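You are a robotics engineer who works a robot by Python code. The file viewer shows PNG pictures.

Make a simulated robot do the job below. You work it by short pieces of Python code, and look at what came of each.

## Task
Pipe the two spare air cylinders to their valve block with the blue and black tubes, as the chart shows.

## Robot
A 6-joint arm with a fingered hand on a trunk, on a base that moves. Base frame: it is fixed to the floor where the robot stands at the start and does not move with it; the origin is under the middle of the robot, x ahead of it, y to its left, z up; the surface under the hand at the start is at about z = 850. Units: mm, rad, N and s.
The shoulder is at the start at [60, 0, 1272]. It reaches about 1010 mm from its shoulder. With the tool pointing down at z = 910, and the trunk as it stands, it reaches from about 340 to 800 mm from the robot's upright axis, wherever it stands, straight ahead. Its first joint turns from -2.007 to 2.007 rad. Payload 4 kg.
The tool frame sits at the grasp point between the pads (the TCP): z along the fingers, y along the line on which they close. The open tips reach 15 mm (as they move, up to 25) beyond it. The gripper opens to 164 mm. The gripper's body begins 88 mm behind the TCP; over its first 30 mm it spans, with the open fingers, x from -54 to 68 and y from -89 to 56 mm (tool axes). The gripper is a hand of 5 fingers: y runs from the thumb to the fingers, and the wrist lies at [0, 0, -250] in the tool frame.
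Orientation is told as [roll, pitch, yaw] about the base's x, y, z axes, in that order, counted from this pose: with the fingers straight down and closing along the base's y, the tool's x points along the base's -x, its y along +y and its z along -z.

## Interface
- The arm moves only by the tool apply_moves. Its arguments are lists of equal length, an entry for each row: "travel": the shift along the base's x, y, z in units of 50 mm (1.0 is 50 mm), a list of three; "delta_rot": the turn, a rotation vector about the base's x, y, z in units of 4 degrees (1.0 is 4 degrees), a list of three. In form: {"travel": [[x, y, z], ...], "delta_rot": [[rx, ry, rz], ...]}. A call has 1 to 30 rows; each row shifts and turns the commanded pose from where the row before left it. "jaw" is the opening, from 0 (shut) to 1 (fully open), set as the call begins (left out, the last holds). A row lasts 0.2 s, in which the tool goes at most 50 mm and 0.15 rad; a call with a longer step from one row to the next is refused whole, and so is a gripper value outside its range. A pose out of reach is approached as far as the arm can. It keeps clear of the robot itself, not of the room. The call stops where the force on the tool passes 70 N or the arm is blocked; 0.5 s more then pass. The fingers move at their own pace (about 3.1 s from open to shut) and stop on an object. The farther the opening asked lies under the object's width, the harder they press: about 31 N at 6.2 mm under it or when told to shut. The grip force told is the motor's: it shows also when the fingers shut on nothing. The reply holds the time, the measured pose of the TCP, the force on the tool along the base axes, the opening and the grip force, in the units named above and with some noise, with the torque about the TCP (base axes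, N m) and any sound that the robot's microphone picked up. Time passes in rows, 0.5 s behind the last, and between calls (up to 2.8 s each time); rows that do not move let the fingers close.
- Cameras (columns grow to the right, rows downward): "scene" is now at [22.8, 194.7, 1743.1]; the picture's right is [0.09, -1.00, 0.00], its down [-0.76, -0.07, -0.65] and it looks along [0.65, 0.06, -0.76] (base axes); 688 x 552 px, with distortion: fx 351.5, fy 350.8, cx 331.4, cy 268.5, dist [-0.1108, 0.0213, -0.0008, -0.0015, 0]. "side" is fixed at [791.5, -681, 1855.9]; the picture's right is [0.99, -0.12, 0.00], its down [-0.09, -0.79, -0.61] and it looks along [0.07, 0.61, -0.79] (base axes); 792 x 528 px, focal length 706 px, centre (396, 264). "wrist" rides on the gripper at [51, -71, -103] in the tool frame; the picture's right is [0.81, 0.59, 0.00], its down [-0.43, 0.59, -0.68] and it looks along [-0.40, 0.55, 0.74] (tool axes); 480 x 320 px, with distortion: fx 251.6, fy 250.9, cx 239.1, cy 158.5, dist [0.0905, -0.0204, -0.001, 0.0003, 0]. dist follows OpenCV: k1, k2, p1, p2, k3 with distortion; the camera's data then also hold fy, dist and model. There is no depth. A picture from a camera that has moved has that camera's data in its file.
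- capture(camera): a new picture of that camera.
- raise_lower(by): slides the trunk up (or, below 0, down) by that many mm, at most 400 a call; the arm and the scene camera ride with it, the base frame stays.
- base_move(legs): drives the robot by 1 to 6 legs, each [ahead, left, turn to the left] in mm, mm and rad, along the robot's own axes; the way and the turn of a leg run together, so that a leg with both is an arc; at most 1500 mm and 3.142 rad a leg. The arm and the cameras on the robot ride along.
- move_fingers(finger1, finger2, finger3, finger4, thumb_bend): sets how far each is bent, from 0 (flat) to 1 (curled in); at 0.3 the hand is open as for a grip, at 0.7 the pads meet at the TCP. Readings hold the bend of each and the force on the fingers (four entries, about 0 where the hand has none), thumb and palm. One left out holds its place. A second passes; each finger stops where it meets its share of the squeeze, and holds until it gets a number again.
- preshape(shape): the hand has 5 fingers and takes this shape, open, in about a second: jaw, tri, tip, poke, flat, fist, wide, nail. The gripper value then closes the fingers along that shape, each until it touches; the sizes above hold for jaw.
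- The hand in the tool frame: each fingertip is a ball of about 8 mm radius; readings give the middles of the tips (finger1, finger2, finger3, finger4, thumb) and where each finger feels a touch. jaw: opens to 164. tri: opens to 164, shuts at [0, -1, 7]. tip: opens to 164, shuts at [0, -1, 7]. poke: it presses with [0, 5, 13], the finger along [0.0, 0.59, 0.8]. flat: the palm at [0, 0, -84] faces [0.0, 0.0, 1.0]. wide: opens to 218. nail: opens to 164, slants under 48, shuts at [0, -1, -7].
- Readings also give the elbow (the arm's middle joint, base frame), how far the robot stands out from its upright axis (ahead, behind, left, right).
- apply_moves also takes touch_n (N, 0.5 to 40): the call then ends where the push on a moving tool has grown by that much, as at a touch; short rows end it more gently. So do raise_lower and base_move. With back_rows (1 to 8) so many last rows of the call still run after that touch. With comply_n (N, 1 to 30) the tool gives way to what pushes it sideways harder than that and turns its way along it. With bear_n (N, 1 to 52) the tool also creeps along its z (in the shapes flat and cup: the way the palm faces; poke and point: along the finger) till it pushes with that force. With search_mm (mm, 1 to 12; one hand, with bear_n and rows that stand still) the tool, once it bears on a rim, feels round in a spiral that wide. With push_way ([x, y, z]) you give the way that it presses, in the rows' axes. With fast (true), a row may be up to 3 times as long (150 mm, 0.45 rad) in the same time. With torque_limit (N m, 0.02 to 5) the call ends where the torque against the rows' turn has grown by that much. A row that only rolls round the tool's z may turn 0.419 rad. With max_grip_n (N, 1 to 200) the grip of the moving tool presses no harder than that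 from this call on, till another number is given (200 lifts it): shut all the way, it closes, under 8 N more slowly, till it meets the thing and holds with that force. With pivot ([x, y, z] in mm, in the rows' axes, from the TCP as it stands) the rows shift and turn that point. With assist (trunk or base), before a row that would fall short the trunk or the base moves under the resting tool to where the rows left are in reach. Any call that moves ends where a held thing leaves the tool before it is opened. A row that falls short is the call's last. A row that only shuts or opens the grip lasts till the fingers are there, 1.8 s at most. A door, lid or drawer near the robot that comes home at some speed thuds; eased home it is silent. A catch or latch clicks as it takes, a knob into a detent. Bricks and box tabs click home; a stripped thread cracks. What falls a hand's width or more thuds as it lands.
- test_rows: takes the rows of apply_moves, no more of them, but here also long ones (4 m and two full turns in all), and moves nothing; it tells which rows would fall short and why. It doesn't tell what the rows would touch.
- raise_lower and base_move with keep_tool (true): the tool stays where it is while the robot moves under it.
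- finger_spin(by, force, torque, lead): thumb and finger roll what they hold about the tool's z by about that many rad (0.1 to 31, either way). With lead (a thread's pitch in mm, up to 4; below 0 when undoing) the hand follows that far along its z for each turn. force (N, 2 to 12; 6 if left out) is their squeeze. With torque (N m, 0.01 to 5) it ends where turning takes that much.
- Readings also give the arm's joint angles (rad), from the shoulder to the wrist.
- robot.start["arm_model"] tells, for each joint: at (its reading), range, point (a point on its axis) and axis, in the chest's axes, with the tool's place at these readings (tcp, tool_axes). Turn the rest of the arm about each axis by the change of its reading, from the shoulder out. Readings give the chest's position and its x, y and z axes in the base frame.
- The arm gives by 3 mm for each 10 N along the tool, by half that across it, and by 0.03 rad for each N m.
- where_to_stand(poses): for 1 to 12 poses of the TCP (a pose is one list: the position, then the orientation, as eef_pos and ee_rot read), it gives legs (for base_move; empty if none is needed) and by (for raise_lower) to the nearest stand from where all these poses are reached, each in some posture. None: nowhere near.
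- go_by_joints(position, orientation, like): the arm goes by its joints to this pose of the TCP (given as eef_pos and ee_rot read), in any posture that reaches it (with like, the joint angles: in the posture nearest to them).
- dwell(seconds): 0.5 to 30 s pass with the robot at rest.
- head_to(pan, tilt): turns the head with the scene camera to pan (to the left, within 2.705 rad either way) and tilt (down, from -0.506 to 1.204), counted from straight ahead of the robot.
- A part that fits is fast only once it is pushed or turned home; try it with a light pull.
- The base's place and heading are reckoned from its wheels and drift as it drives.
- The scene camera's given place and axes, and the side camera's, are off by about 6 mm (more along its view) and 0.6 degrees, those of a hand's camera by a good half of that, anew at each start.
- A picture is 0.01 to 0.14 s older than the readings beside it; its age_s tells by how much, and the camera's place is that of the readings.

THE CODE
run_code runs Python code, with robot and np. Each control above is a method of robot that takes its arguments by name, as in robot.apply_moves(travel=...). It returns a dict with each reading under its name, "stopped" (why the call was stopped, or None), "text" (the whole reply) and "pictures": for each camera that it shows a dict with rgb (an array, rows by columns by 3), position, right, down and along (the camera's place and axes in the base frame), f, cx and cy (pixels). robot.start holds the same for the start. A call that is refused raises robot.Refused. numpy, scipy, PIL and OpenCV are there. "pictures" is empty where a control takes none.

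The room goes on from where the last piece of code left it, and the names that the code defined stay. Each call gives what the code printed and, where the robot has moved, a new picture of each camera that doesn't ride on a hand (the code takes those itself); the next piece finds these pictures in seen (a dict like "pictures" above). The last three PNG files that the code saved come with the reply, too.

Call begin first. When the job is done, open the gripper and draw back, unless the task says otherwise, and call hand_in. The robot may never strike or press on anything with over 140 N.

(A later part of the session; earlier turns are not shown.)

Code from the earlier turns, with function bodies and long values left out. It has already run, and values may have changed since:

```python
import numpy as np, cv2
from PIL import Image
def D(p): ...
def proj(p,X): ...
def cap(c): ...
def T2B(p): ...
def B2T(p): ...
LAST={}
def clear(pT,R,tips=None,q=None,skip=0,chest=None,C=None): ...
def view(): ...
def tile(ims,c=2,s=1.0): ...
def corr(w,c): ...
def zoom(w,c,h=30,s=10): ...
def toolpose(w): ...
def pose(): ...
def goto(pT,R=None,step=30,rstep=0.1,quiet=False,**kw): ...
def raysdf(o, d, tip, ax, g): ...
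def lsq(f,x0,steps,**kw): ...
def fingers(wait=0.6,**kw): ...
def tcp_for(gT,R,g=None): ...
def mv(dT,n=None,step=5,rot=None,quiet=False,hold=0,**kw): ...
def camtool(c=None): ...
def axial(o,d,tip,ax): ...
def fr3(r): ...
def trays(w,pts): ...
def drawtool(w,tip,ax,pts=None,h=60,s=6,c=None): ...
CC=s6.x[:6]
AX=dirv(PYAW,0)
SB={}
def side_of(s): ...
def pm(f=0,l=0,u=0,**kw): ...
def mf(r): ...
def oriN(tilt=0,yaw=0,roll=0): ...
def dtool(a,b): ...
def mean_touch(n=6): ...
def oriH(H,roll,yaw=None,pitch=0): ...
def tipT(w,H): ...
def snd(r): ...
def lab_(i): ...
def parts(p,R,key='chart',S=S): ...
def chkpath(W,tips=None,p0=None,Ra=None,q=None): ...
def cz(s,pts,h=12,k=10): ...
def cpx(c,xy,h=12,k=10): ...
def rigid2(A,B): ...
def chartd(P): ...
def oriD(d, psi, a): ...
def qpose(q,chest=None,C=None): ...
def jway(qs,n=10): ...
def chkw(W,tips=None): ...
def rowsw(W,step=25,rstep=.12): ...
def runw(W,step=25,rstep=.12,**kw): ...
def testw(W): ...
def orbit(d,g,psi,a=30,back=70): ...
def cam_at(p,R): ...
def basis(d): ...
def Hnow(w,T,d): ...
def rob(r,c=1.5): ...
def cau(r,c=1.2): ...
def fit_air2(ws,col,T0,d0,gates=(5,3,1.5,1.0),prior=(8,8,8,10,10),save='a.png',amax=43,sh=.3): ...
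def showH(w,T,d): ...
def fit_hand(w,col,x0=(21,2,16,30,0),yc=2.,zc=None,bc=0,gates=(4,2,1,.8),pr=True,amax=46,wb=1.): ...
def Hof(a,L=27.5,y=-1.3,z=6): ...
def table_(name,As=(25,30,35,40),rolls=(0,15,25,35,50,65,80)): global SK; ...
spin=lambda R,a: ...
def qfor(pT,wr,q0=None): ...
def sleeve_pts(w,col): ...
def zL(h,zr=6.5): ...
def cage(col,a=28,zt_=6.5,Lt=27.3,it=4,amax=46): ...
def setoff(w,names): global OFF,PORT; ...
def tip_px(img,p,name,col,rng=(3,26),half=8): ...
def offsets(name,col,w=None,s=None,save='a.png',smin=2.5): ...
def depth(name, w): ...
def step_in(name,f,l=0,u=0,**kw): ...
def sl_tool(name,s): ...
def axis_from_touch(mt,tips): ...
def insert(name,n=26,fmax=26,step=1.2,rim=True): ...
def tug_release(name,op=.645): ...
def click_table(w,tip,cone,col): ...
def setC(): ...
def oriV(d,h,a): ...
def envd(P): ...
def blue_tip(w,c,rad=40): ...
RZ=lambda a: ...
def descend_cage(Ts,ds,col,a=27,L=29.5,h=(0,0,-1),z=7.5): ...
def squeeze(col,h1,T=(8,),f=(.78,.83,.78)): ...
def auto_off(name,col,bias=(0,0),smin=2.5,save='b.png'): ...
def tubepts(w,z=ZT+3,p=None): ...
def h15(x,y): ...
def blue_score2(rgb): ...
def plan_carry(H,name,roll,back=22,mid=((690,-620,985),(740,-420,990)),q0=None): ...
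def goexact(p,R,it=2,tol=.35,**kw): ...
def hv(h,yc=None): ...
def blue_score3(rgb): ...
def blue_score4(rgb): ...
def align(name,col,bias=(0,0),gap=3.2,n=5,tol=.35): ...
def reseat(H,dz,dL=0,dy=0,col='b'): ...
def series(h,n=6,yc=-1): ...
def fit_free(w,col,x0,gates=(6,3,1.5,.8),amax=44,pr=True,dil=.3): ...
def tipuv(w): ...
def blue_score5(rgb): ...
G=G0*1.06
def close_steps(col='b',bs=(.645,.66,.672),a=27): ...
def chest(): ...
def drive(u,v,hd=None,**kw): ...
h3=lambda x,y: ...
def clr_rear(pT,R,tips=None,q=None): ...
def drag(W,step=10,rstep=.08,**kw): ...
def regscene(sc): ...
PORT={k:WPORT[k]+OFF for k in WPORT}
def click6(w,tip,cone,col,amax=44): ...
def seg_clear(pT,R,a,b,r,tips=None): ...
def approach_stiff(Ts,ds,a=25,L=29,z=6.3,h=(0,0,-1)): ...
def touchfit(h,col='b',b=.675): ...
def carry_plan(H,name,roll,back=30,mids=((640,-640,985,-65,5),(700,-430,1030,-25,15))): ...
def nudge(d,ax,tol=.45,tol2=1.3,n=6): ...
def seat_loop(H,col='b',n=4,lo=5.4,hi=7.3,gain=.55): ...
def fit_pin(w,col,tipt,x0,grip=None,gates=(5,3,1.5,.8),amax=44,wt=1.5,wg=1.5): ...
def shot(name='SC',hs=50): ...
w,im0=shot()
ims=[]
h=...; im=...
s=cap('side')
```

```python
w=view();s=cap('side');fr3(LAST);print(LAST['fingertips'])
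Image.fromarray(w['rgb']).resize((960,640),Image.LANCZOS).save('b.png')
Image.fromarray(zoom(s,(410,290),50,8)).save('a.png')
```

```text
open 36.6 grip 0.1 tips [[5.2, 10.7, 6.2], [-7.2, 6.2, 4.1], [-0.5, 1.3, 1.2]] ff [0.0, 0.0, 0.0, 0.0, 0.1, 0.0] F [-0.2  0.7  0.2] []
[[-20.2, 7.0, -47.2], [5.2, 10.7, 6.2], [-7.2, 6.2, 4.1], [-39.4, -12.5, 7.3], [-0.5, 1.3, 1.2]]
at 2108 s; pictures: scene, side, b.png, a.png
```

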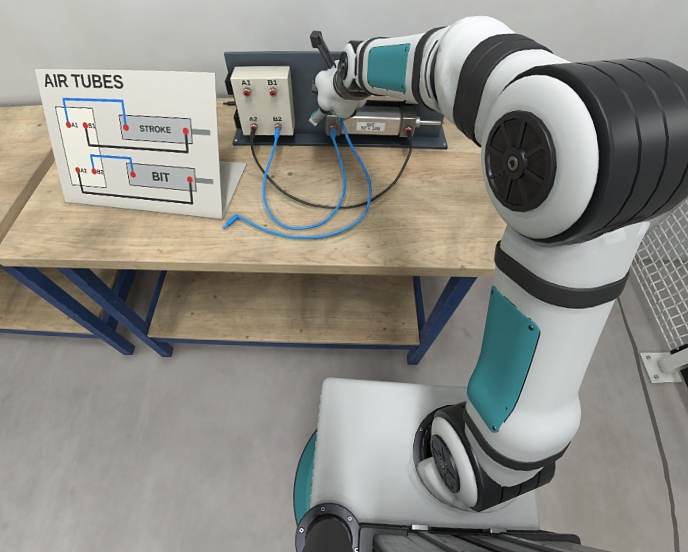

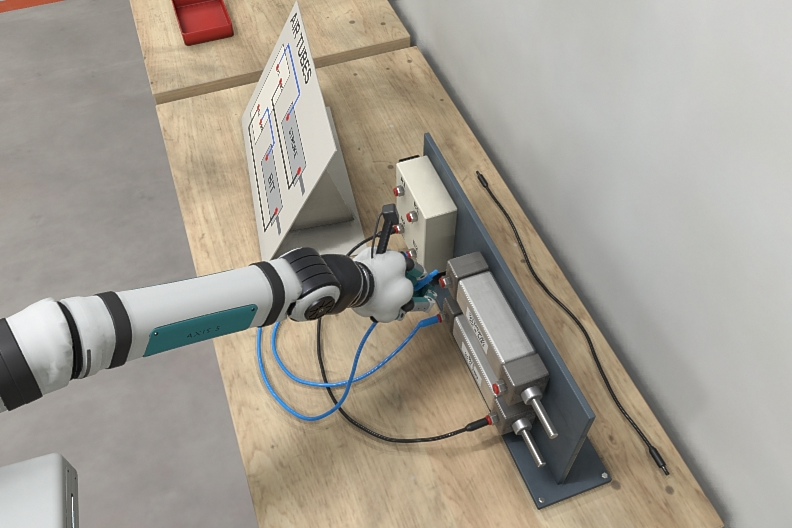

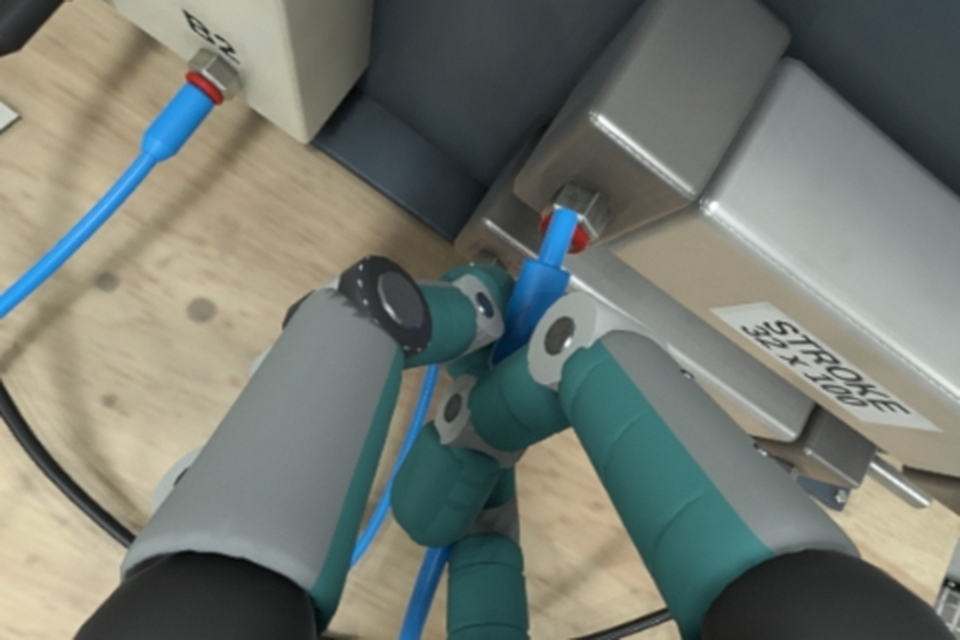

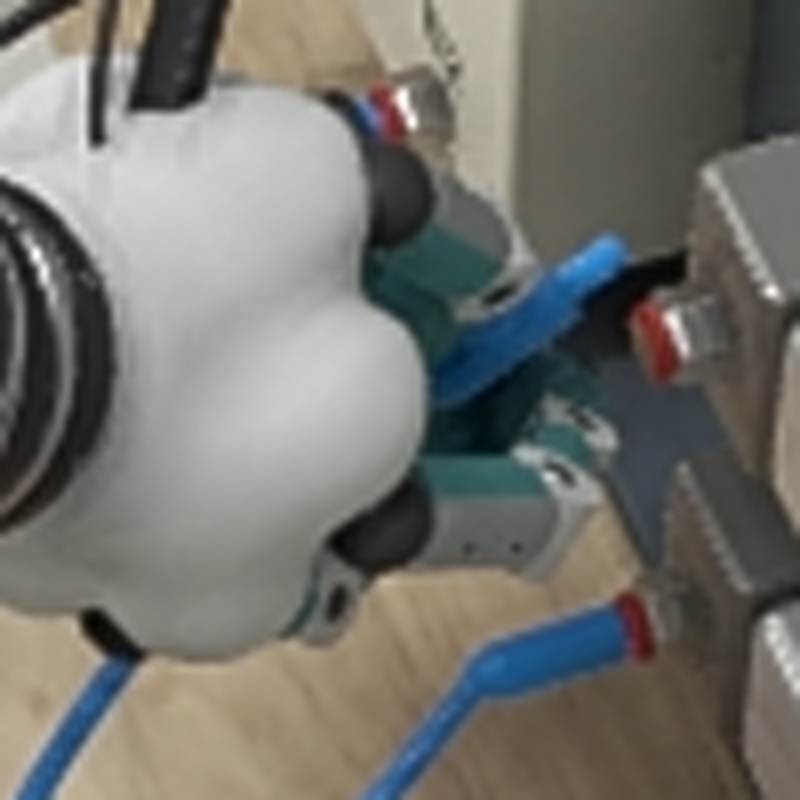

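```python
ims=[]
def sh2():
    w=view();s=cap('side');c=proj(side_of(s),T2B(pose()[0]))
    return w,s,np.vstack([zoom(w,(265,135),60,3),zoom(s,c,30,6)])
r=pm(-25,0,0,step=2,hold=2,quiet=True);w,s,im=sh2();ims.append(im)
for f2,th in[(.68,.72),(.67,.69),(.66,.672)]:
    r=fingers(finger2=f2,thumb_bend=th,finger3=.71,wait=.8);fr3(r);w,s,im=sh2();ims.append(im)
Image.fromarray(np.hstack(ims)).save('a.png');Image.fromarray(w['rgb']).resize((960,640),Image.LANCZOS).save('b.png')
```

```text
open 41.3 grip 0.0 tips [[7.8, 11.3, 7.2], [-6.2, 5.9, 6.5], [0.3, -5.3, 4.7]] ff [0.0, 0.0, 0.0, 0.0, 0.0, 0.1] F [ 0.6  0.1 -0.3] []
open 44.2 grip 0.0 tips [[9.0, 12.1, 6.5], [-3.8, 4.8, 6.4], [0.4, -10.1, 6.9]] ff [0.0, 0.1, 0.1, 0.0, 0.1, 0.1] F [-0.7 -0.1 -0.2] []
open 45.7 grip 0.0 tips [[8.5, 12.6, 6.0], [-3.8, 4.8, 6.4], [0.6, -13.6, 5.7]] ff [0.0, 0.1, 0.0, 0.0, 0.1, 0.0] F [ 0.   0.5 -0.7] []
at 2119 s; pictures: scene, side, a.png, b.png
```

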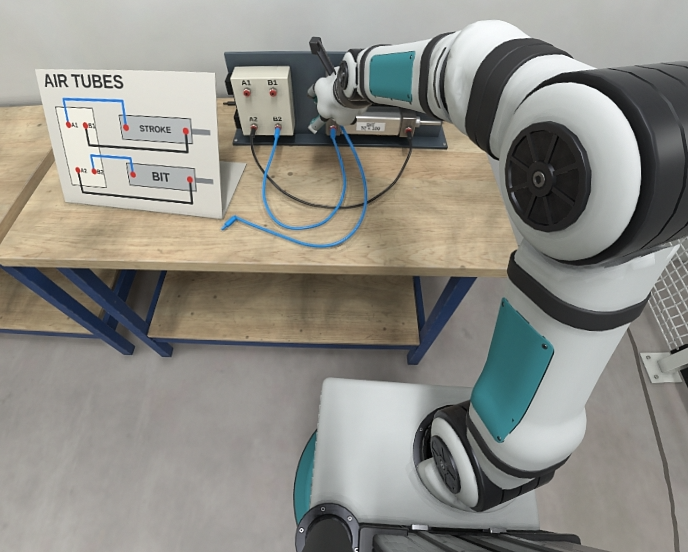

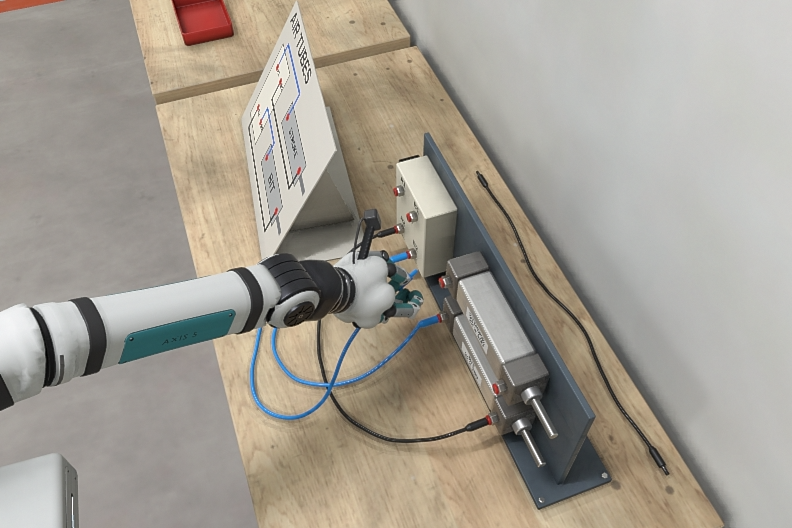

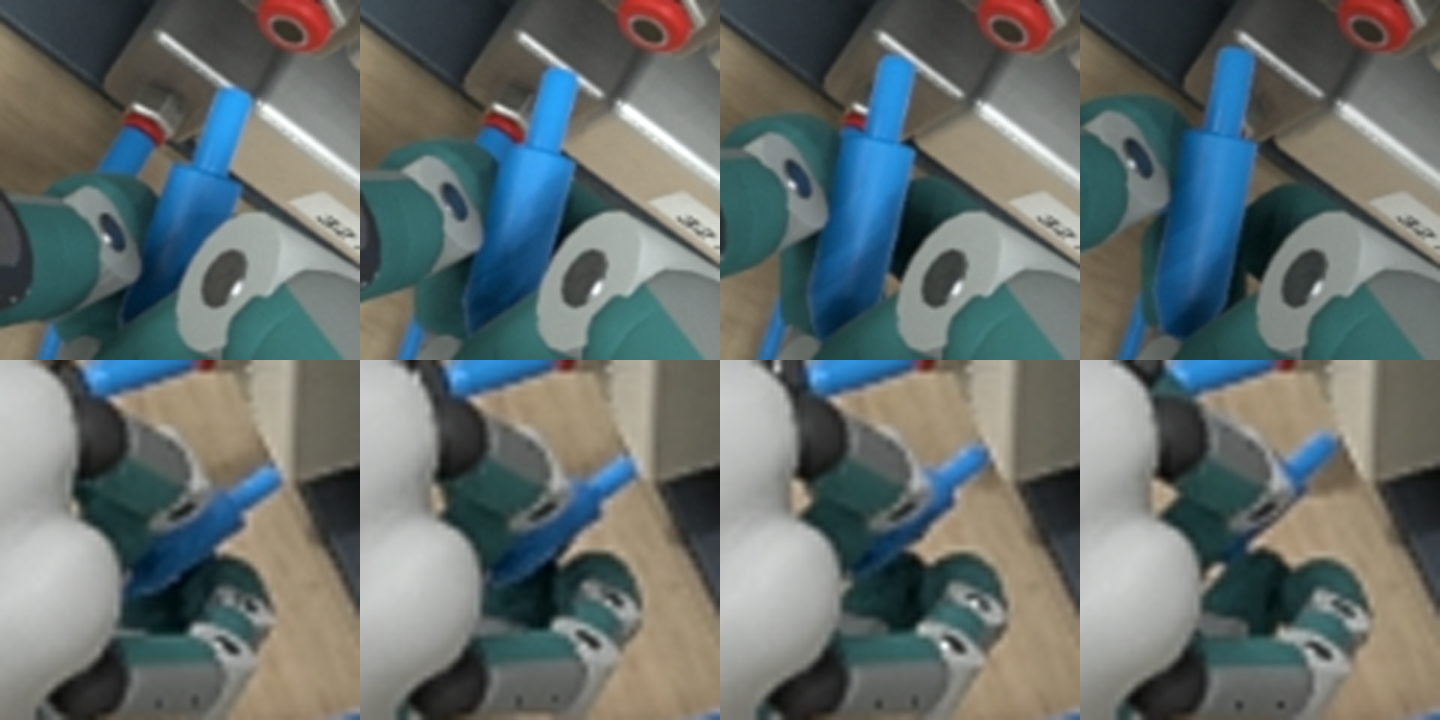

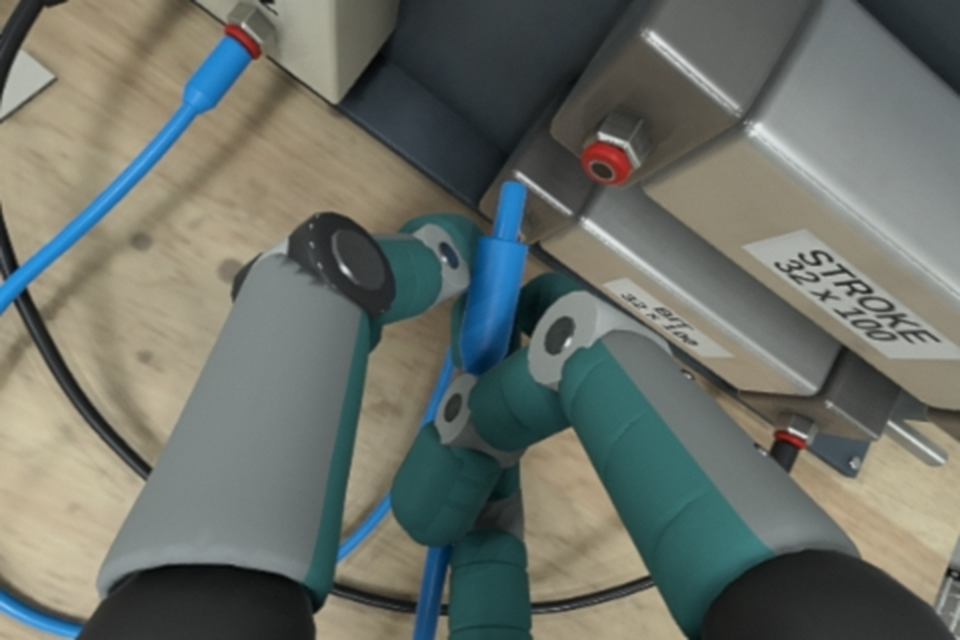

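```python
def fit_loose(w,x0,col='b',dil=.1,gates=(8,5,3,1.5,.8),amax=44):
    pts=sleeve_pts(w,col);o,d=trays(w,pts);x=np.r_[x0,dil]
    for g in gates:
        a,rr=axial(o,d,x[:3],dtool(*x[3:5]));k=np.where((a>-g-4)&(a<amax)&(rr<7+g))[0];k=k[abs(raysdf(o,d[k],x[:3],dtool(*x[3:5]),G)-x[5])<g]
        f=lambda y:np.r_[cau((raysdf(o,d[k],y[:3],dtool(*y[3:5]),G)-y[5])/.5,.8),(y[:5]-x0)*.02,(y[5]-dil)/.1]
        x=lsq(f,x,[.1,.1,.1,.3,.3,.03]).x
    ax=dtool(*x[3:5]);print('loose: tip',x[:3].round(1),'a %.1f b %.1f'%tuple(x[3:5]),'n',len(k),'dil %.2f'%x[5],'at 29',(x[:3]-29*ax).round(1),'T ax',B2T(w['R']@ax))
    for j,t in enumerate(np.array(w['tips'])): print('   tip',j,t,'along %.1f rad %.1f'%((x[:3]-t)@ax,np.linalg.norm(np.cross(t-x[:3],ax))))
    return x[:5],drawtool(w,x[:3],ax,pts[k],c=proj(camtool(),x[:3]-ax*22))
h,im=fit_loose(w,np.array([18,-17,16,60,-25.]));Image.fromarray(im).save('a.png')
p,R=toolpose(w);sp=side_of(s);ax=dtool(*h[3:]);Z=zoom(s,proj(sp,p),30,12).copy();c=proj(sp,p)
uv=proj(sp,np.array([p+R@(h[:3]-ax*k) for k in(0,14,40,46)]))
for u in uv: cv2.drawMarker(Z,tuple(((u-np.round(c)+30+.5)*12).astype(int)),(255,255,0),cv2.MARKER_CROSS,14,1)
Image.fromarray(Z).save('b.png');print('gravity in tool',R.T@np.array([0,0,-1.]))
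```

```text
loose: tip [ 22.3 -20.8  10.9] a 49.3 b -27.3 n 197 dil 0.18 at 29 [ 5.5 -7.5 -8.6] T ax [0.9  0.43 0.11]
   tip 0 [-20.2   7.  -47.2] along 76.5 rad 10.0
   tip 1 [ 8.5 12.6  6. ] along 26.6 rad 24.9
   tip 2 [-3.8  4.8  6.4] along 29.9 rad 21.5
   tip 3 [-39.4 -12.5   7.3] along 42.0 rad 46.1
   tip 4 [  0.6 -13.6   5.7] along 19.4 rad 13.2
gravity in tool [-0.62  0.42  0.66]
at 2119 s; pictures: a.png, b.png
```

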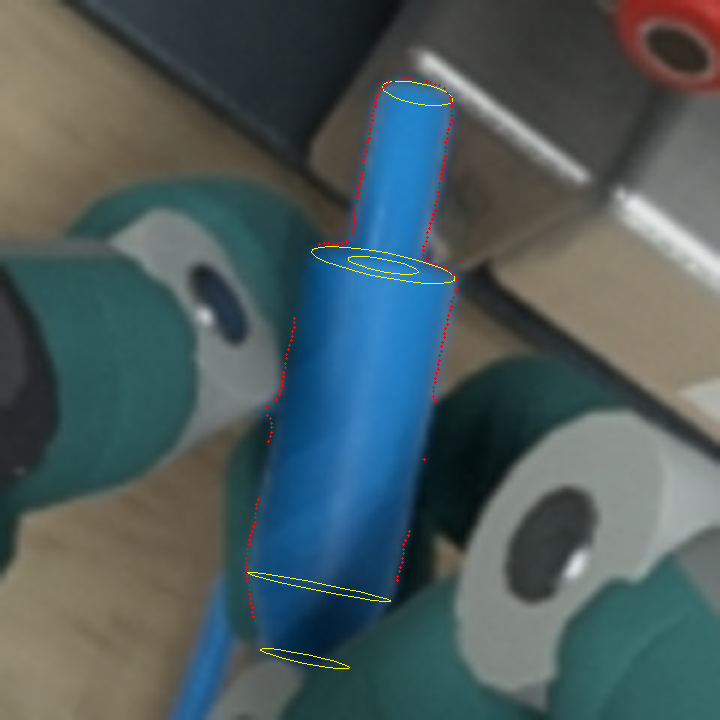

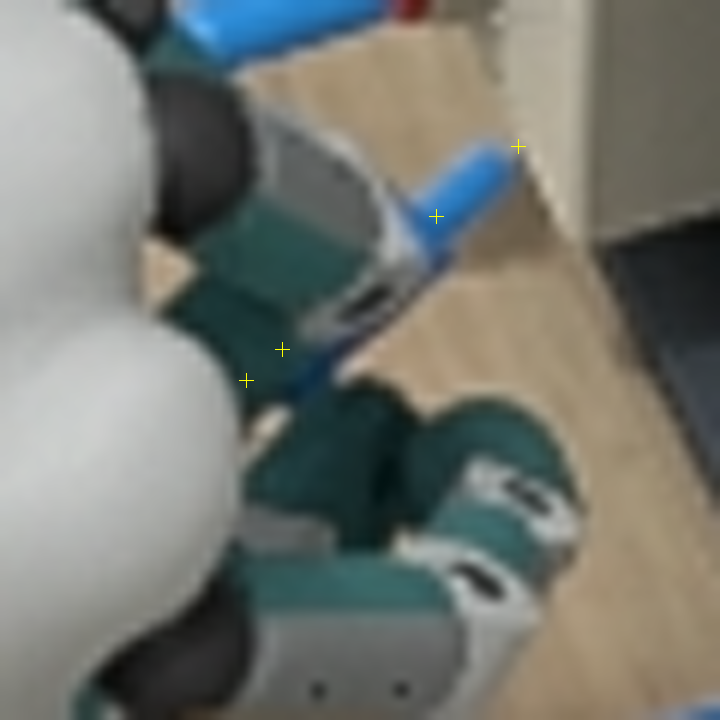

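```python
r=fingers(finger2=.69,thumb_bend=.73,finger3=.71,wait=.8);fr3(r)
p,R=pose()
W=[(np.array([790,-270,1000.]),oriN(42,-5,25)),(np.array([740,-330,940.]),oriN(35,-20,20)),(np.array([700,-390,902.]),oriN(25,-35,15))]
ok=chkw(W,tips=LAST['fingertips']);print(ok)
ims=[]
if ok:
    for x in W:
        r=runw([x],step=6,rstep=.03);w,s,im=sh2();ims.append(im)
        if r['stopped']: break
    Image.fromarray(np.hstack(ims)).save('a.png')
```

```text
open 41.7 grip 0.1 tips [[8.2, 10.3, 8.1], [-5.4, 6.5, 5.5], [0.2, -5.7, 4.9]] ff [0.1, 0.0, 0.0, 0.0, 0.0, 0.0] F [ 0.2 -0.4  0.2] []
way {'table': 23, 'panel': 59, 'fit': 87, 'chart': 185, 'wall': 351} ikerr 0.0 margin 0.12 min|q5| 0.20 qend [-0.29  0.08  0.    2.17 -0.43  0.45  2.87]
True
at [ 790.  -271.4 1000. ] F [-0.4 -0.4 -0.4] err [-0.  -1.4  0. ] rot 0.08deg q [-0.35  0.13  0.    1.98  0.02  0.2   2.15] 
at [ 738.6 -331.4  941.4] F [-0.1 -0.2  0.2] err [-1.4 -1.4  1.4] rot 0.33deg q [-0.36  0.09  0.    2.13 -0.58  0.28  2.9 ] 
at [ 701.1 -388.8  899.3] F [ 0.5 -0.5 -0.4] err [ 1.1  1.2 -2.7] rot 0.59deg q [-0.29  0.09  0.    2.17 -0.44  0.44  2.87]
at 2132 s; pictures: scene, side, a.png
```

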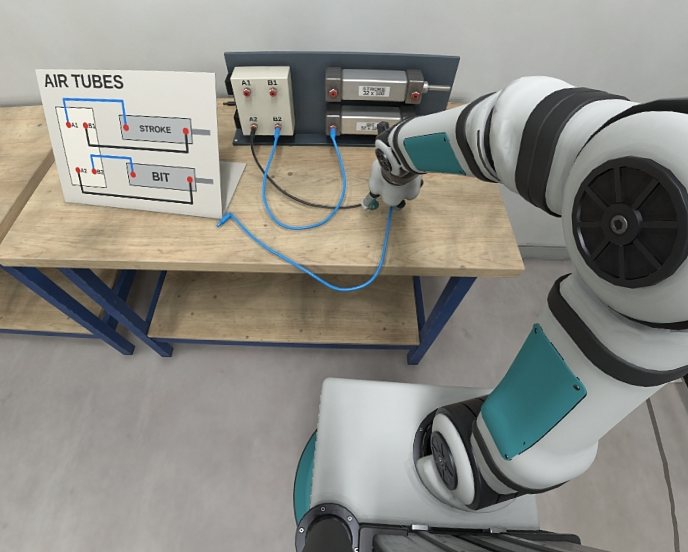

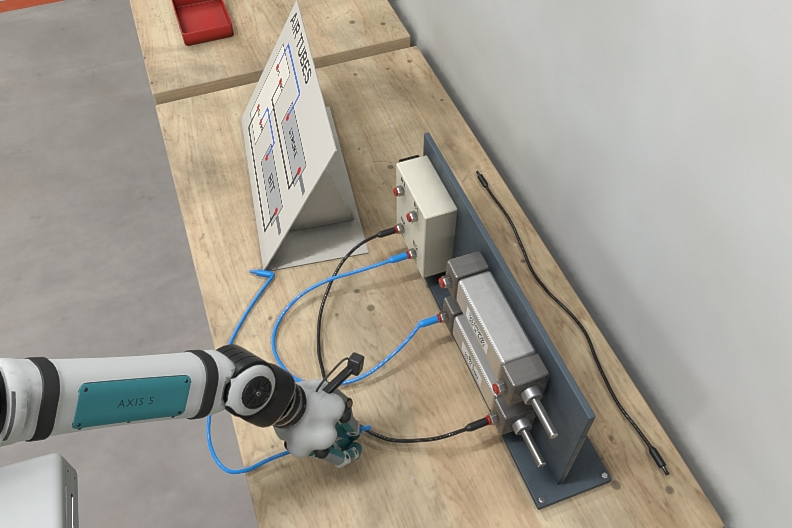

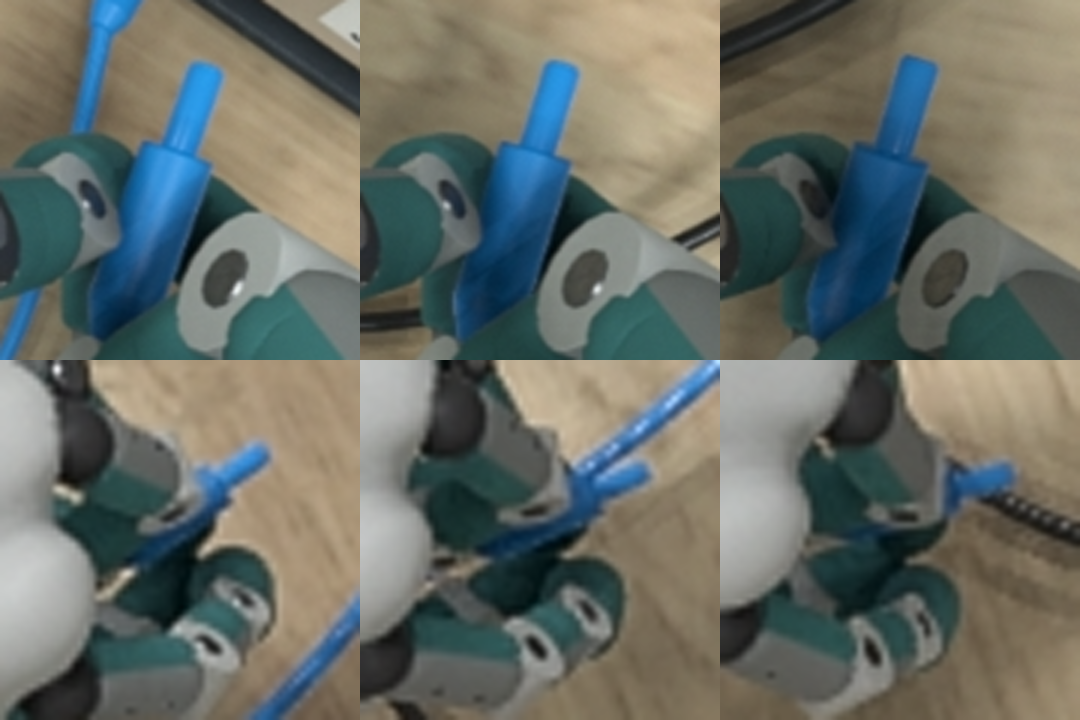

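```python
W=[(np.array([700,-450,895.]),oriN(12,-45,10)),(np.array([695,-520,890.]),oriN(5,-60,5)),(np.array([680,-600,888.]),oriN(0,-78,3)),(np.array([665,-680,888.]),oriN(0,-88,0)),(np.array([655,-735,884.]),oriN(0,-90,0))]
for k in range(1,6): ok=chkw(W[:k],tips=LAST['fingertips'])
ims=[]
if ok:
    for x in W[:3]:
        r=runw([x],step=6,rstep=.03);w,s,im=sh2();ims.append(im)
        if r['stopped']: break
    Image.fromarray(np.hstack(ims)).save('a.png')
```

```text
way {'table': 22, 'panel': 130, 'fit': 116, 'chart': 323, 'wall': 415} ikerr 0.0 margin 0.25 min|q5| 0.50 qend [-0.11  0.16  0.    2.03 -0.09  0.68  2.54]
way {'table': 21, 'panel': 125, 'fit': 113, 'chart': 323, 'wall': 400} ikerr 0.0 margin 0.25 min|q5| 0.50 qend [ 0.04  0.24  0.    1.93 -0.03  0.85  2.6 ]
way {'table': 20, 'panel': 125, 'fit': 113, 'chart': 323, 'wall': 400} ikerr 0.0 margin 0.25 min|q5| 0.50 qend [0.23 0.27 0.   1.88 0.03 0.94 2.68]
way {'table': 20, 'panel': 125, 'fit': 113, 'chart': 323, 'wall': 400} ikerr 0.0 margin 0.25 min|q5| 0.50 qend [0.37 0.33 0.   1.81 0.   1.01 2.73]
way {'table': 18, 'panel': 125, 'fit': 113, 'chart': 323, 'wall': 400} ikerr 0.0 margin 0.25 min|q5| 0.50 qend [0.48 0.37 0.   1.76 0.   1.01 2.66]
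at [ 698.4 -448.4  895.8] F [-0.3 -0.1 -0.4] err [-1.6  1.6  0.8] rot 0.62deg q [-0.11  0.15  0.    2.04 -0.08  0.68  2.54] 
at [ 695.7 -522.2  890.8] F [-0.3 -0.4 -0.1] err [ 0.7 -2.2  0.8] rot 0.49deg q [ 0.05  0.23  0.    1.93 -0.02  0.86  2.58] 
at [ 682.1 -600.5  889.1] F [ 0.3  0.3 -0.8] err [ 2.1 -0.5  1.1] rot 0.14deg q [0.22 0.27 0.   1.88 0.03 0.95 2.68] 
Traceback (most recent call last):
  File "code309", line 6, in <module>
    r=runw([x],step=6,rstep=.03);w,s,im=sh2();ims.append(im)
                                        ~~~^^
  File "code306", line 4, in sh2
    return w,s,np.vstack([zoom(w,(265,135),60,3),zoom(s,c,30,6)])
                                                 ~~~~^^^^^^^^^^
  File "code15", line 20, in zoom
    return cv2.resize(a,None,fx=s,fy=s,interpolation=cv2.INTER_CUBIC)
           ~~~~~~~~~~^^^^^^^^^^^^^^^^^^^^^^^^^^^^^^^^^^^^^^^^^^^^^^^^
cv2.error: OpenCV(4.12.0) /io/opencv/modules/imgproc/src/resize.cpp:4208: error: (-215:Assertion failed) !ssize.empty() in function 'resize'
at 2142 s; pictures: scene, side
```

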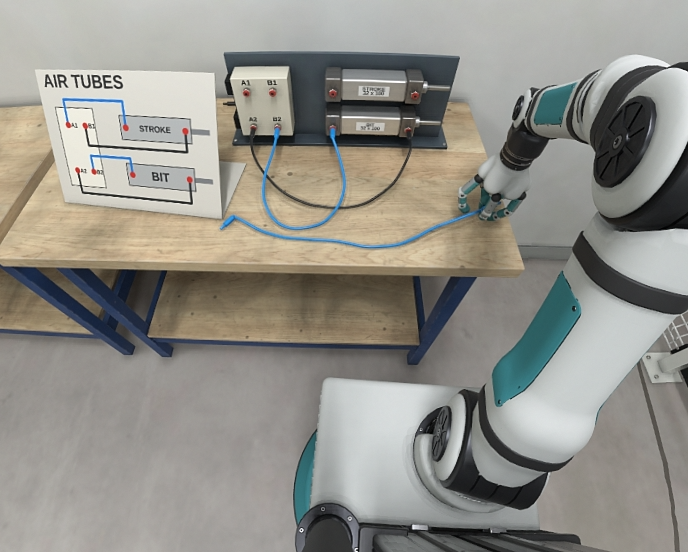

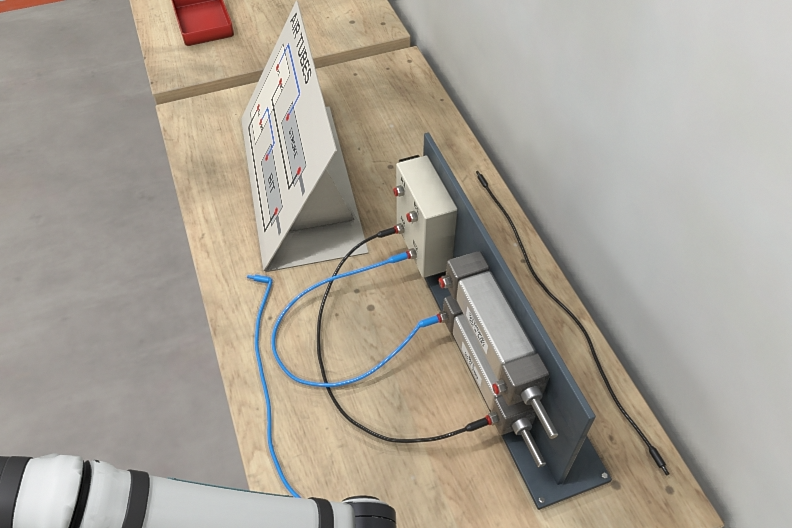

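```python
w=view();h,im=fit_loose(w,np.array([24,-12,10,45,-15.]));Image.fromarray(im).save('a.png');Image.fromarray(w['rgb']).resize((960,640),Image.LANCZOS).save('b.png');print(tipT(w,h))
```

```text
loose: tip [28.9  0.2  4.2] a 39.5 b 8.1 n 60 dil 0.06 at 29 [  6.8  -3.9 -14.1] T ax [ 0.05 -0.77 -0.64]
   tip 0 [-20.2   7.  -47.2] along 68.9 rad 18.7
   tip 1 [ 8.2 10.3  8.1] along 12.0 rad 20.1
   tip 2 [-5.4  6.5  5.5] along 24.5 rad 24.9
   tip 3 [-39.4 -12.5   7.3] along 52.0 rad 46.2
   tip 4 [ 0.2 -5.7  4.9] along 22.3 rad 19.0
[ 688.07 -628.68  884.96]
at 2143 s; pictures: scene, side, a.png, b.png
```

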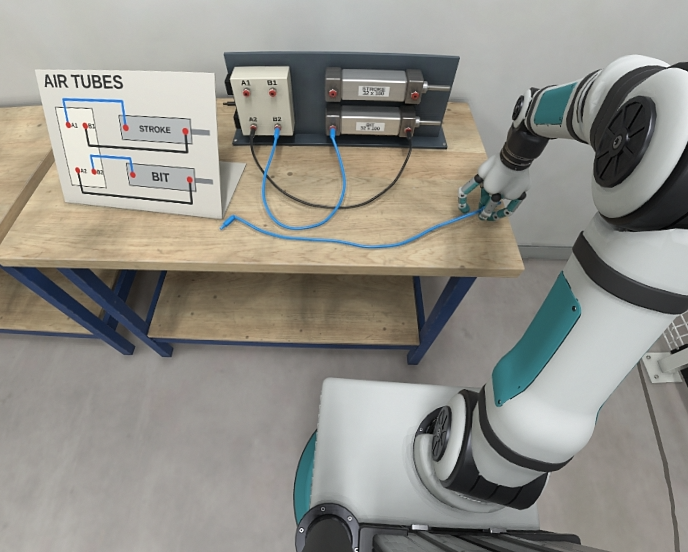

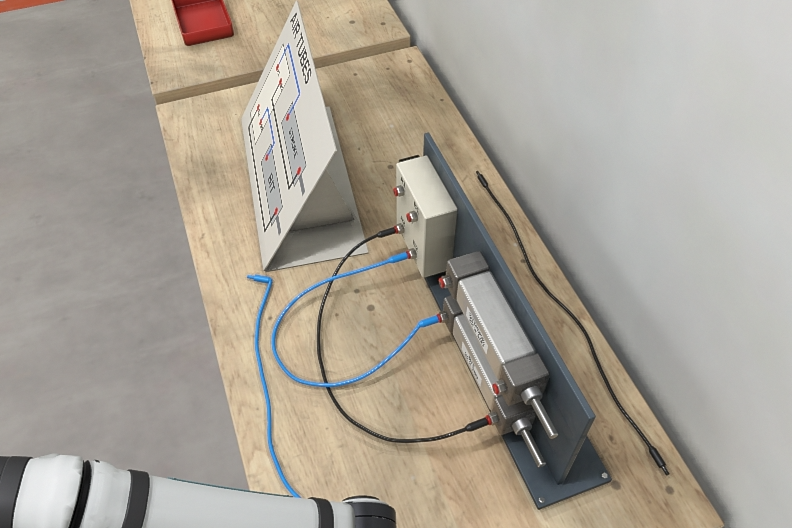

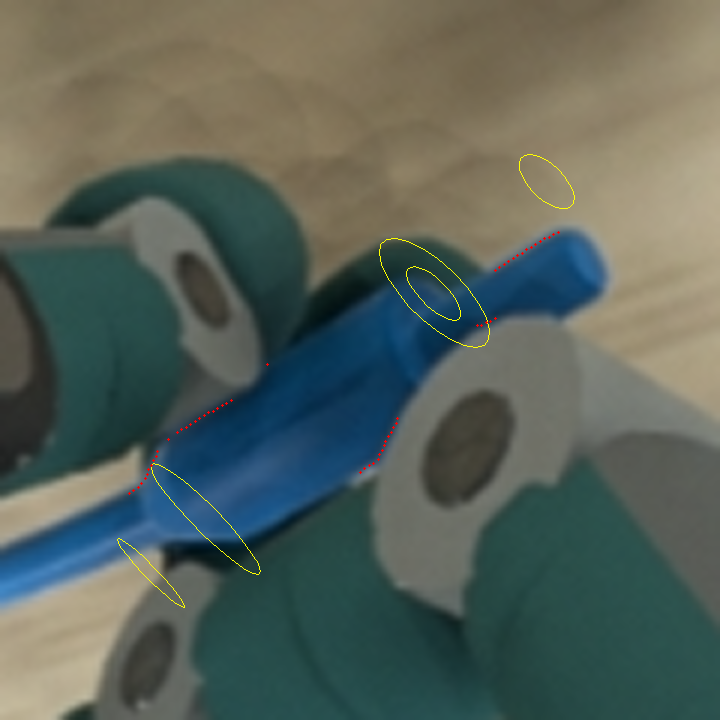

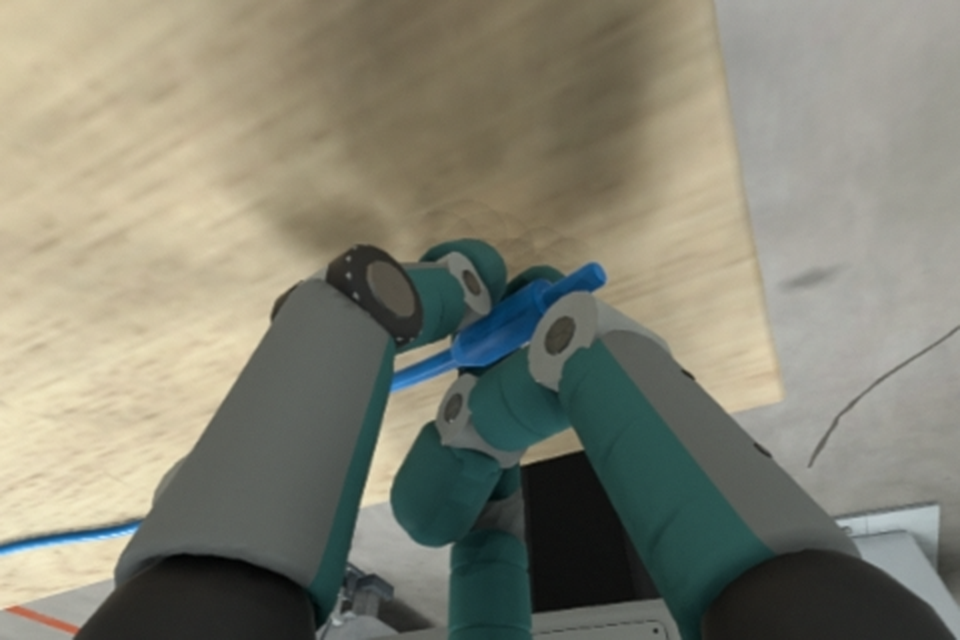

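```python
h,im=fit_loose(w,np.array([26,3,-8,-8,5.]));ims=[cv2.resize(im,(400,400))]
r=goto(pose()[0]*[1,1,0]+[0,0,876],oriN(0,-80,0),step=4,rstep=.02)
for f,th in[(.69,.70),(.68,.685),(.672,.675)]:
    r=fingers(finger2=f,finger3=f,thumb_bend=th,wait=.8);fr3(r);w=view();h,im=fit_loose(w,h);ims.append(cv2.resize(im,(400,400)))
tile(ims,2).save('a.png')
```

```text
loose: tip [29.5  3.8 -2.5] a 0.5 b -4.9 n 91 dil 0.06 at 29 [ 0.6  6.2 -2.8] T ax [ 0.29 -0.96 -0.  ]
   tip 0 [-20.2   7.  -47.2] along 50.2 rad 44.2
   tip 1 [ 8.2 10.3  8.1] along 21.7 rad 11.8
   tip 2 [-5.4  6.5  5.5] along 34.9 rad 8.4
   tip 3 [-39.4 -12.5   7.3] along 67.2 rad 24.4
   tip 4 [ 0.2 -5.7  4.9] along 28.3 rad 14.2
at [ 681.  -600.9  875.9] F [-0.4 -0.6  0.3] err [-1.  -0.5 -0.1] rot 0.07deg q [0.22 0.32 0.   1.85 0.   0.97 2.74] 
open 44.2 grip 0.1 tips [[7.8, 9.5, 7.0], [-6.5, 7.6, 6.7], [0.7, -8.5, 6.6]] ff [0.0, 0.0, 0.1, 0.1, 0.1, 0.0] F [-0.1 -0.6  0.8] []
loose: tip [32.7 -5.7 -6.2] a -4.6 b -13.6 n 152 dil 0.01 at 29 [ 4.6  1.1 -3.9] T ax [ 0.4  -0.91  0.08]
   tip 0 [-20.2   7.  -47.2] along 51.0 rad 45.1
   tip 1 [7.8 9.5 7. ] along 28.7 rad 14.1
   tip 2 [-6.5  7.6  6.7] along 42.1 rad 10.3
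   tip 3 [-39.4 -12.5   7.3] along 69.3 rad 25.0
   tip 4 [ 0.7 -8.5  6.6] along 31.3 rad 14.6
open 45.2 grip 0.1 tips [[7.4, 9.2, 6.8], [-7.2, 9.8, 7.5], [0.3, -11.9, 7.4]] ff [0.0, 0.0, 0.0, 0.0, 0.0, 0.0] F [ 0.3 -0.6  0.5] []
loose: tip [ 51.4 -63.3 -88.5] a 78.0 b 66.8 n 393 dil 0.10 at 29 [ 49.  -89.9 -99.7] T ax [-0.89 -0.24 -0.39]
   tip 0 [-20.2   7.  -47.2] along -74.7 rad 78.7
   tip 1 [7.4 9.2 6.8] along -99.8 rad 79.5
   tip 2 [-7.2  9.8  7.5] along -99.4 rad 90.1
   tip 3 [-39.4 -12.5   7.3] along -76.2 rad 119.2
   tip 4 [  0.3 -11.9   7.4] along -80.0 rad 89.7
Traceback (most recent call last):
  File "code311", line 4, in <module>
    r=fingers(finger2=f,finger3=f,thumb_bend=th,wait=.8);fr3(r);w=view();h,im=fit_loose(w,h);ims.append(cv2.resize(im,(400,400)))
                                                                              ~~~~~~~~~^^^^^
  File "code307", line 9, in fit_loose
    return x[:5],drawtool(w,x[:3],ax,pts[k],c=proj(camtool(),x[:3]-ax*22))
                 ~~~~~~~~^^^^^^^^^^^^^^^^^^^^^^^^^^^^^^^^^^^^^^^^^^^^^^^^^
  File "code49", line 17, in drawtool
    im=zoom(w,c,h,s).copy();x0,y0=int(round(c[0]))-h,int(round(c[1]))-h
       ~~~~^^^^^^^^^
  File "code15", line 20, in zoom
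    return cv2.resize(a,None,fx=s,fy=s,interpolation=cv2.INTER_CUBIC)
           ~~~~~~~~~~^^^^^^^^^^^^^^^^^^^^^^^^^^^^^^^^^^^^^^^^^^^^^^^^
cv2.error: OpenCV(4.12.0) /io/opencv/modules/imgproc/src/resize.cpp:4208: error: (-215:Assertion failed) !ssize.empty() in function 'resize'
at 2148 s; pictures: scene, side
```

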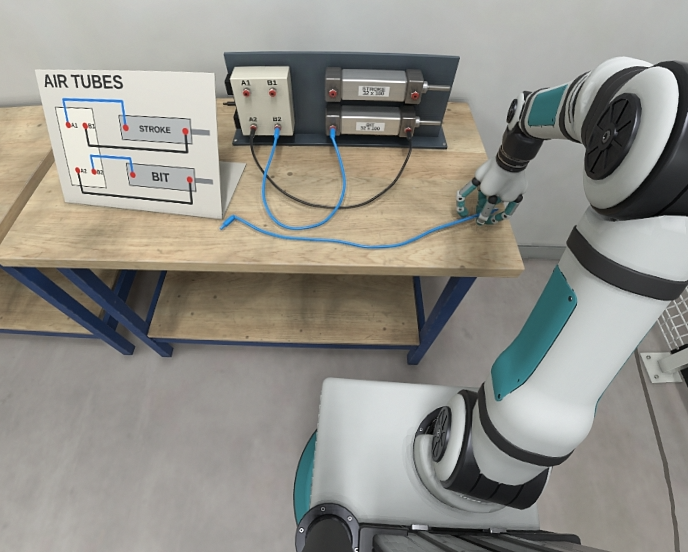

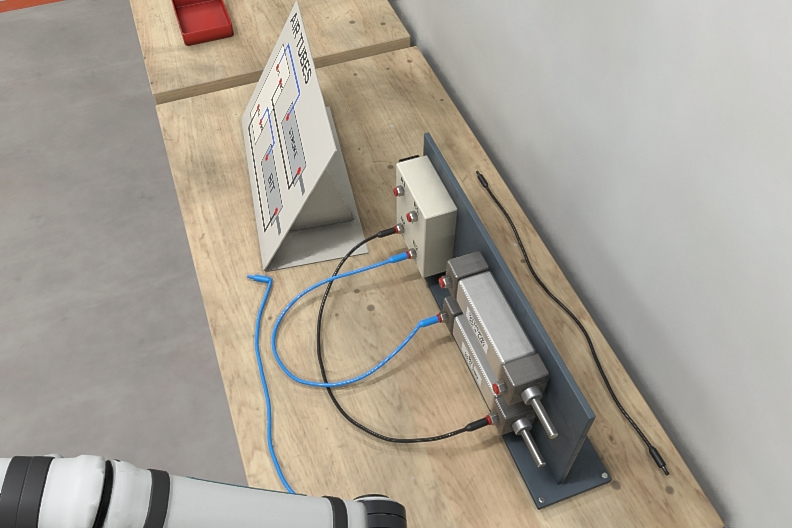

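```python
Image.fromarray(w['rgb']).resize((960,640),Image.LANCZOS).save('b.png');tile(ims,2).save('a.png');print(LAST['bend'])
h,im=fit_loose(w,np.array([33,-5,-5,-4,-12.]),gates=(3,1.5,.8));Image.fromarray(im).save('c.png')
```

```text
[1.0, 0.68, 0.68, 0.54, 0.68]
loose: tip [33.2 -5.8 -0.7] a -3.9 b -11.7 n 148 dil 0.04 at 29 [4.8 0.  1.2] T ax [ 0.37 -0.93  0.07]
   tip 0 [-20.2   7.  -47.2] along 51.7 rad 50.1
   tip 1 [7.4 9.2 6.8] along 28.7 rad 11.0
   tip 2 [-7.2  9.8  7.5] along 43.2 rad 8.9
   tip 3 [-39.4 -12.5   7.3] along 70.1 rad 21.5
   tip 4 [  0.3 -11.9   7.4] along 31.4 rad 14.0
at 2148 s; pictures: b.png, a.png, c.png
```

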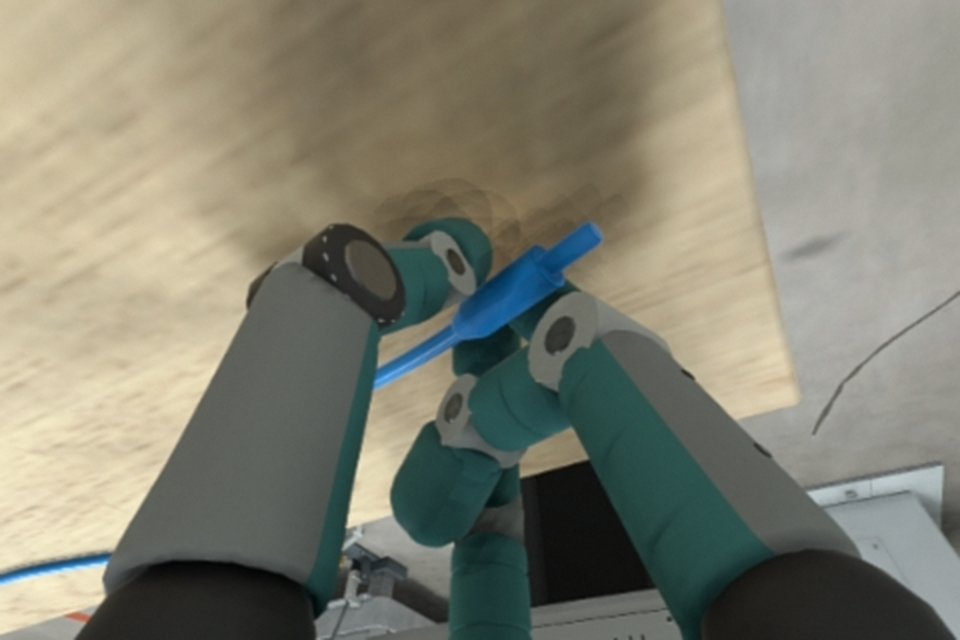

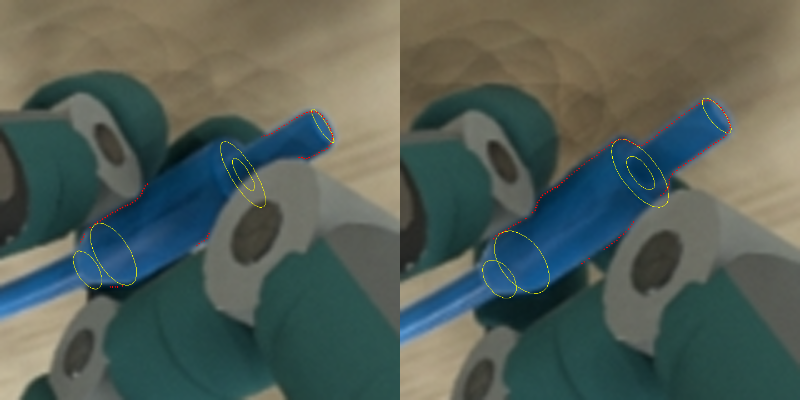

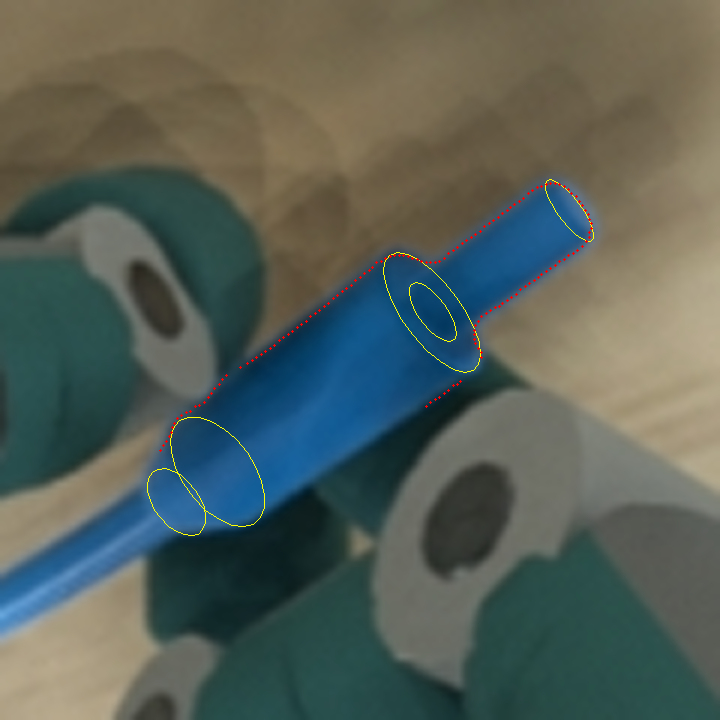

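```python
tipsG=[[-20.2, 7.0, -47.2], [7.7, 11.7, 6.2], [-6.3, 11.2, 6.2], [-39.4, -12.5, 7.3], [-0.7, -10.0, 6.8]]
for nm in['SC','A1','SR','B1']:
  SK=[PORT[nm]]
  for a in(0,10,20):
    out=[]
    for roll in(-20,0,25,45):
        Hh=Hof(a,29.5,0,6.4);Rp=oriH(Hh,roll);pe=tcp_for(PORT[nm]+AX*13,Rp,Hh[:3]);c=clear(pe,Rp,tipsG);out.append((roll,c['panel'],c['fit'],c['chart']))
    print(nm,a,out)
SK=[PORT['SC']]
```

```text
SC 0 [(-20, 1, 64, 132), (0, -2, 79, 167), (25, -6, 74, 198), (45, -6, 66, 214)]
SC 10 [(-20, 5, 67, 118), (0, 4, 80, 156), (25, 2, 76, 196), (45, 2, 71, 210)]
SC 20 [(-20, 9, 70, 103), (0, 9, 79, 147), (25, 9, 75, 194), (45, 9, 73, 206)]
A1 0 [(-20, 0, 27, -4), (0, -1, 18, 5), (25, -6, 2, 23), (45, -6, -13, 35)]
A1 10 [(-20, 5, 29, -13), (0, 4, 20, -10), (25, 2, 4, 19), (45, 2, -11, 30)]
A1 20 [(-20, 9, 31, -12), (0, 9, 21, -14), (25, 9, 6, 15), (45, 9, -4, 24)]
SR 0 [(-20, 1, 76, 291), (0, 5, 79, 333), (25, 6, 74, 380), (45, 3, 71, 396)]
SR 10 [(-20, 5, 76, 286), (0, 7, 80, 328), (25, 9, 76, 379), (45, 9, 72, 392)]
SR 20 [(-20, 9, 76, 279), (0, 10, 79, 323), (25, 12, 75, 377), (45, 12, 73, 389)]
B1 0 [(-20, 0, 9, 15), (0, -1, 19, 44), (25, 0, 29, 77), (45, -1, 32, 84)]
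B1 10 [(-20, 5, 13, 2), (0, 4, 21, 36), (25, 5, 30, 74), (45, 5, 38, 79)]
B1 20 [(-20, 9, 18, -7), (0, 9, 23, 30), (25, 9, 31, 69), (45, 9, 38, 75)]
at 2148 s; pictures: none, as the robot has not moved
```

```python
ims=[]
r=goto(pose()[0]*[1,1,0]+[0,0,869],oriN(0,-76,0),step=3,rstep=.02)
for f,th in[(.672,.672),(.665,.668)]:
    r=fingers(finger2=f,finger3=f,thumb_bend=th,wait=.8);fr3(r);w=view();t=np.array(LAST['fingertips']);yc=t[1,1]/2+t[4,1]/2
    h,im=fit_hand(w,'b',x0=h,yc=yc,bc=-6,gates=(4,2,1.5,.8),wb=.2);ims.append(cv2.resize(im,(480,480)))
    if zL(h)[0]>1.5: break
tile(ims,2).save('a.png');print(zL(h))
```

```text
at [ 682.1 -599.9  869.6] F [-0.5  0.2  0.5] err [1.1 0.9 0.6] rot 0.24deg q [ 0.22  0.33  0.    1.85 -0.    0.96  2.68] 
open 46.0 grip 0.1 tips [[9.3, 12.5, 6.6], [-8.2, 10.9, 6.8], [0.0, -13.6, 6.9]] ff [0.0, 0.0, 0.2, 0.1, 0.2, 0.0] F [ 0.2  0.4 -0.5] []
in hand: tip [35.1 -5.3  4.2] a 1.2 b -7.6 axis at x=0 [ 0.  -0.6  3.4] len 35.4 n 142 dil 0.01
(np.float64(3.4221813317746355), np.float64(35.344127150434936))
at 2152 s; pictures: scene, side, a.png
```

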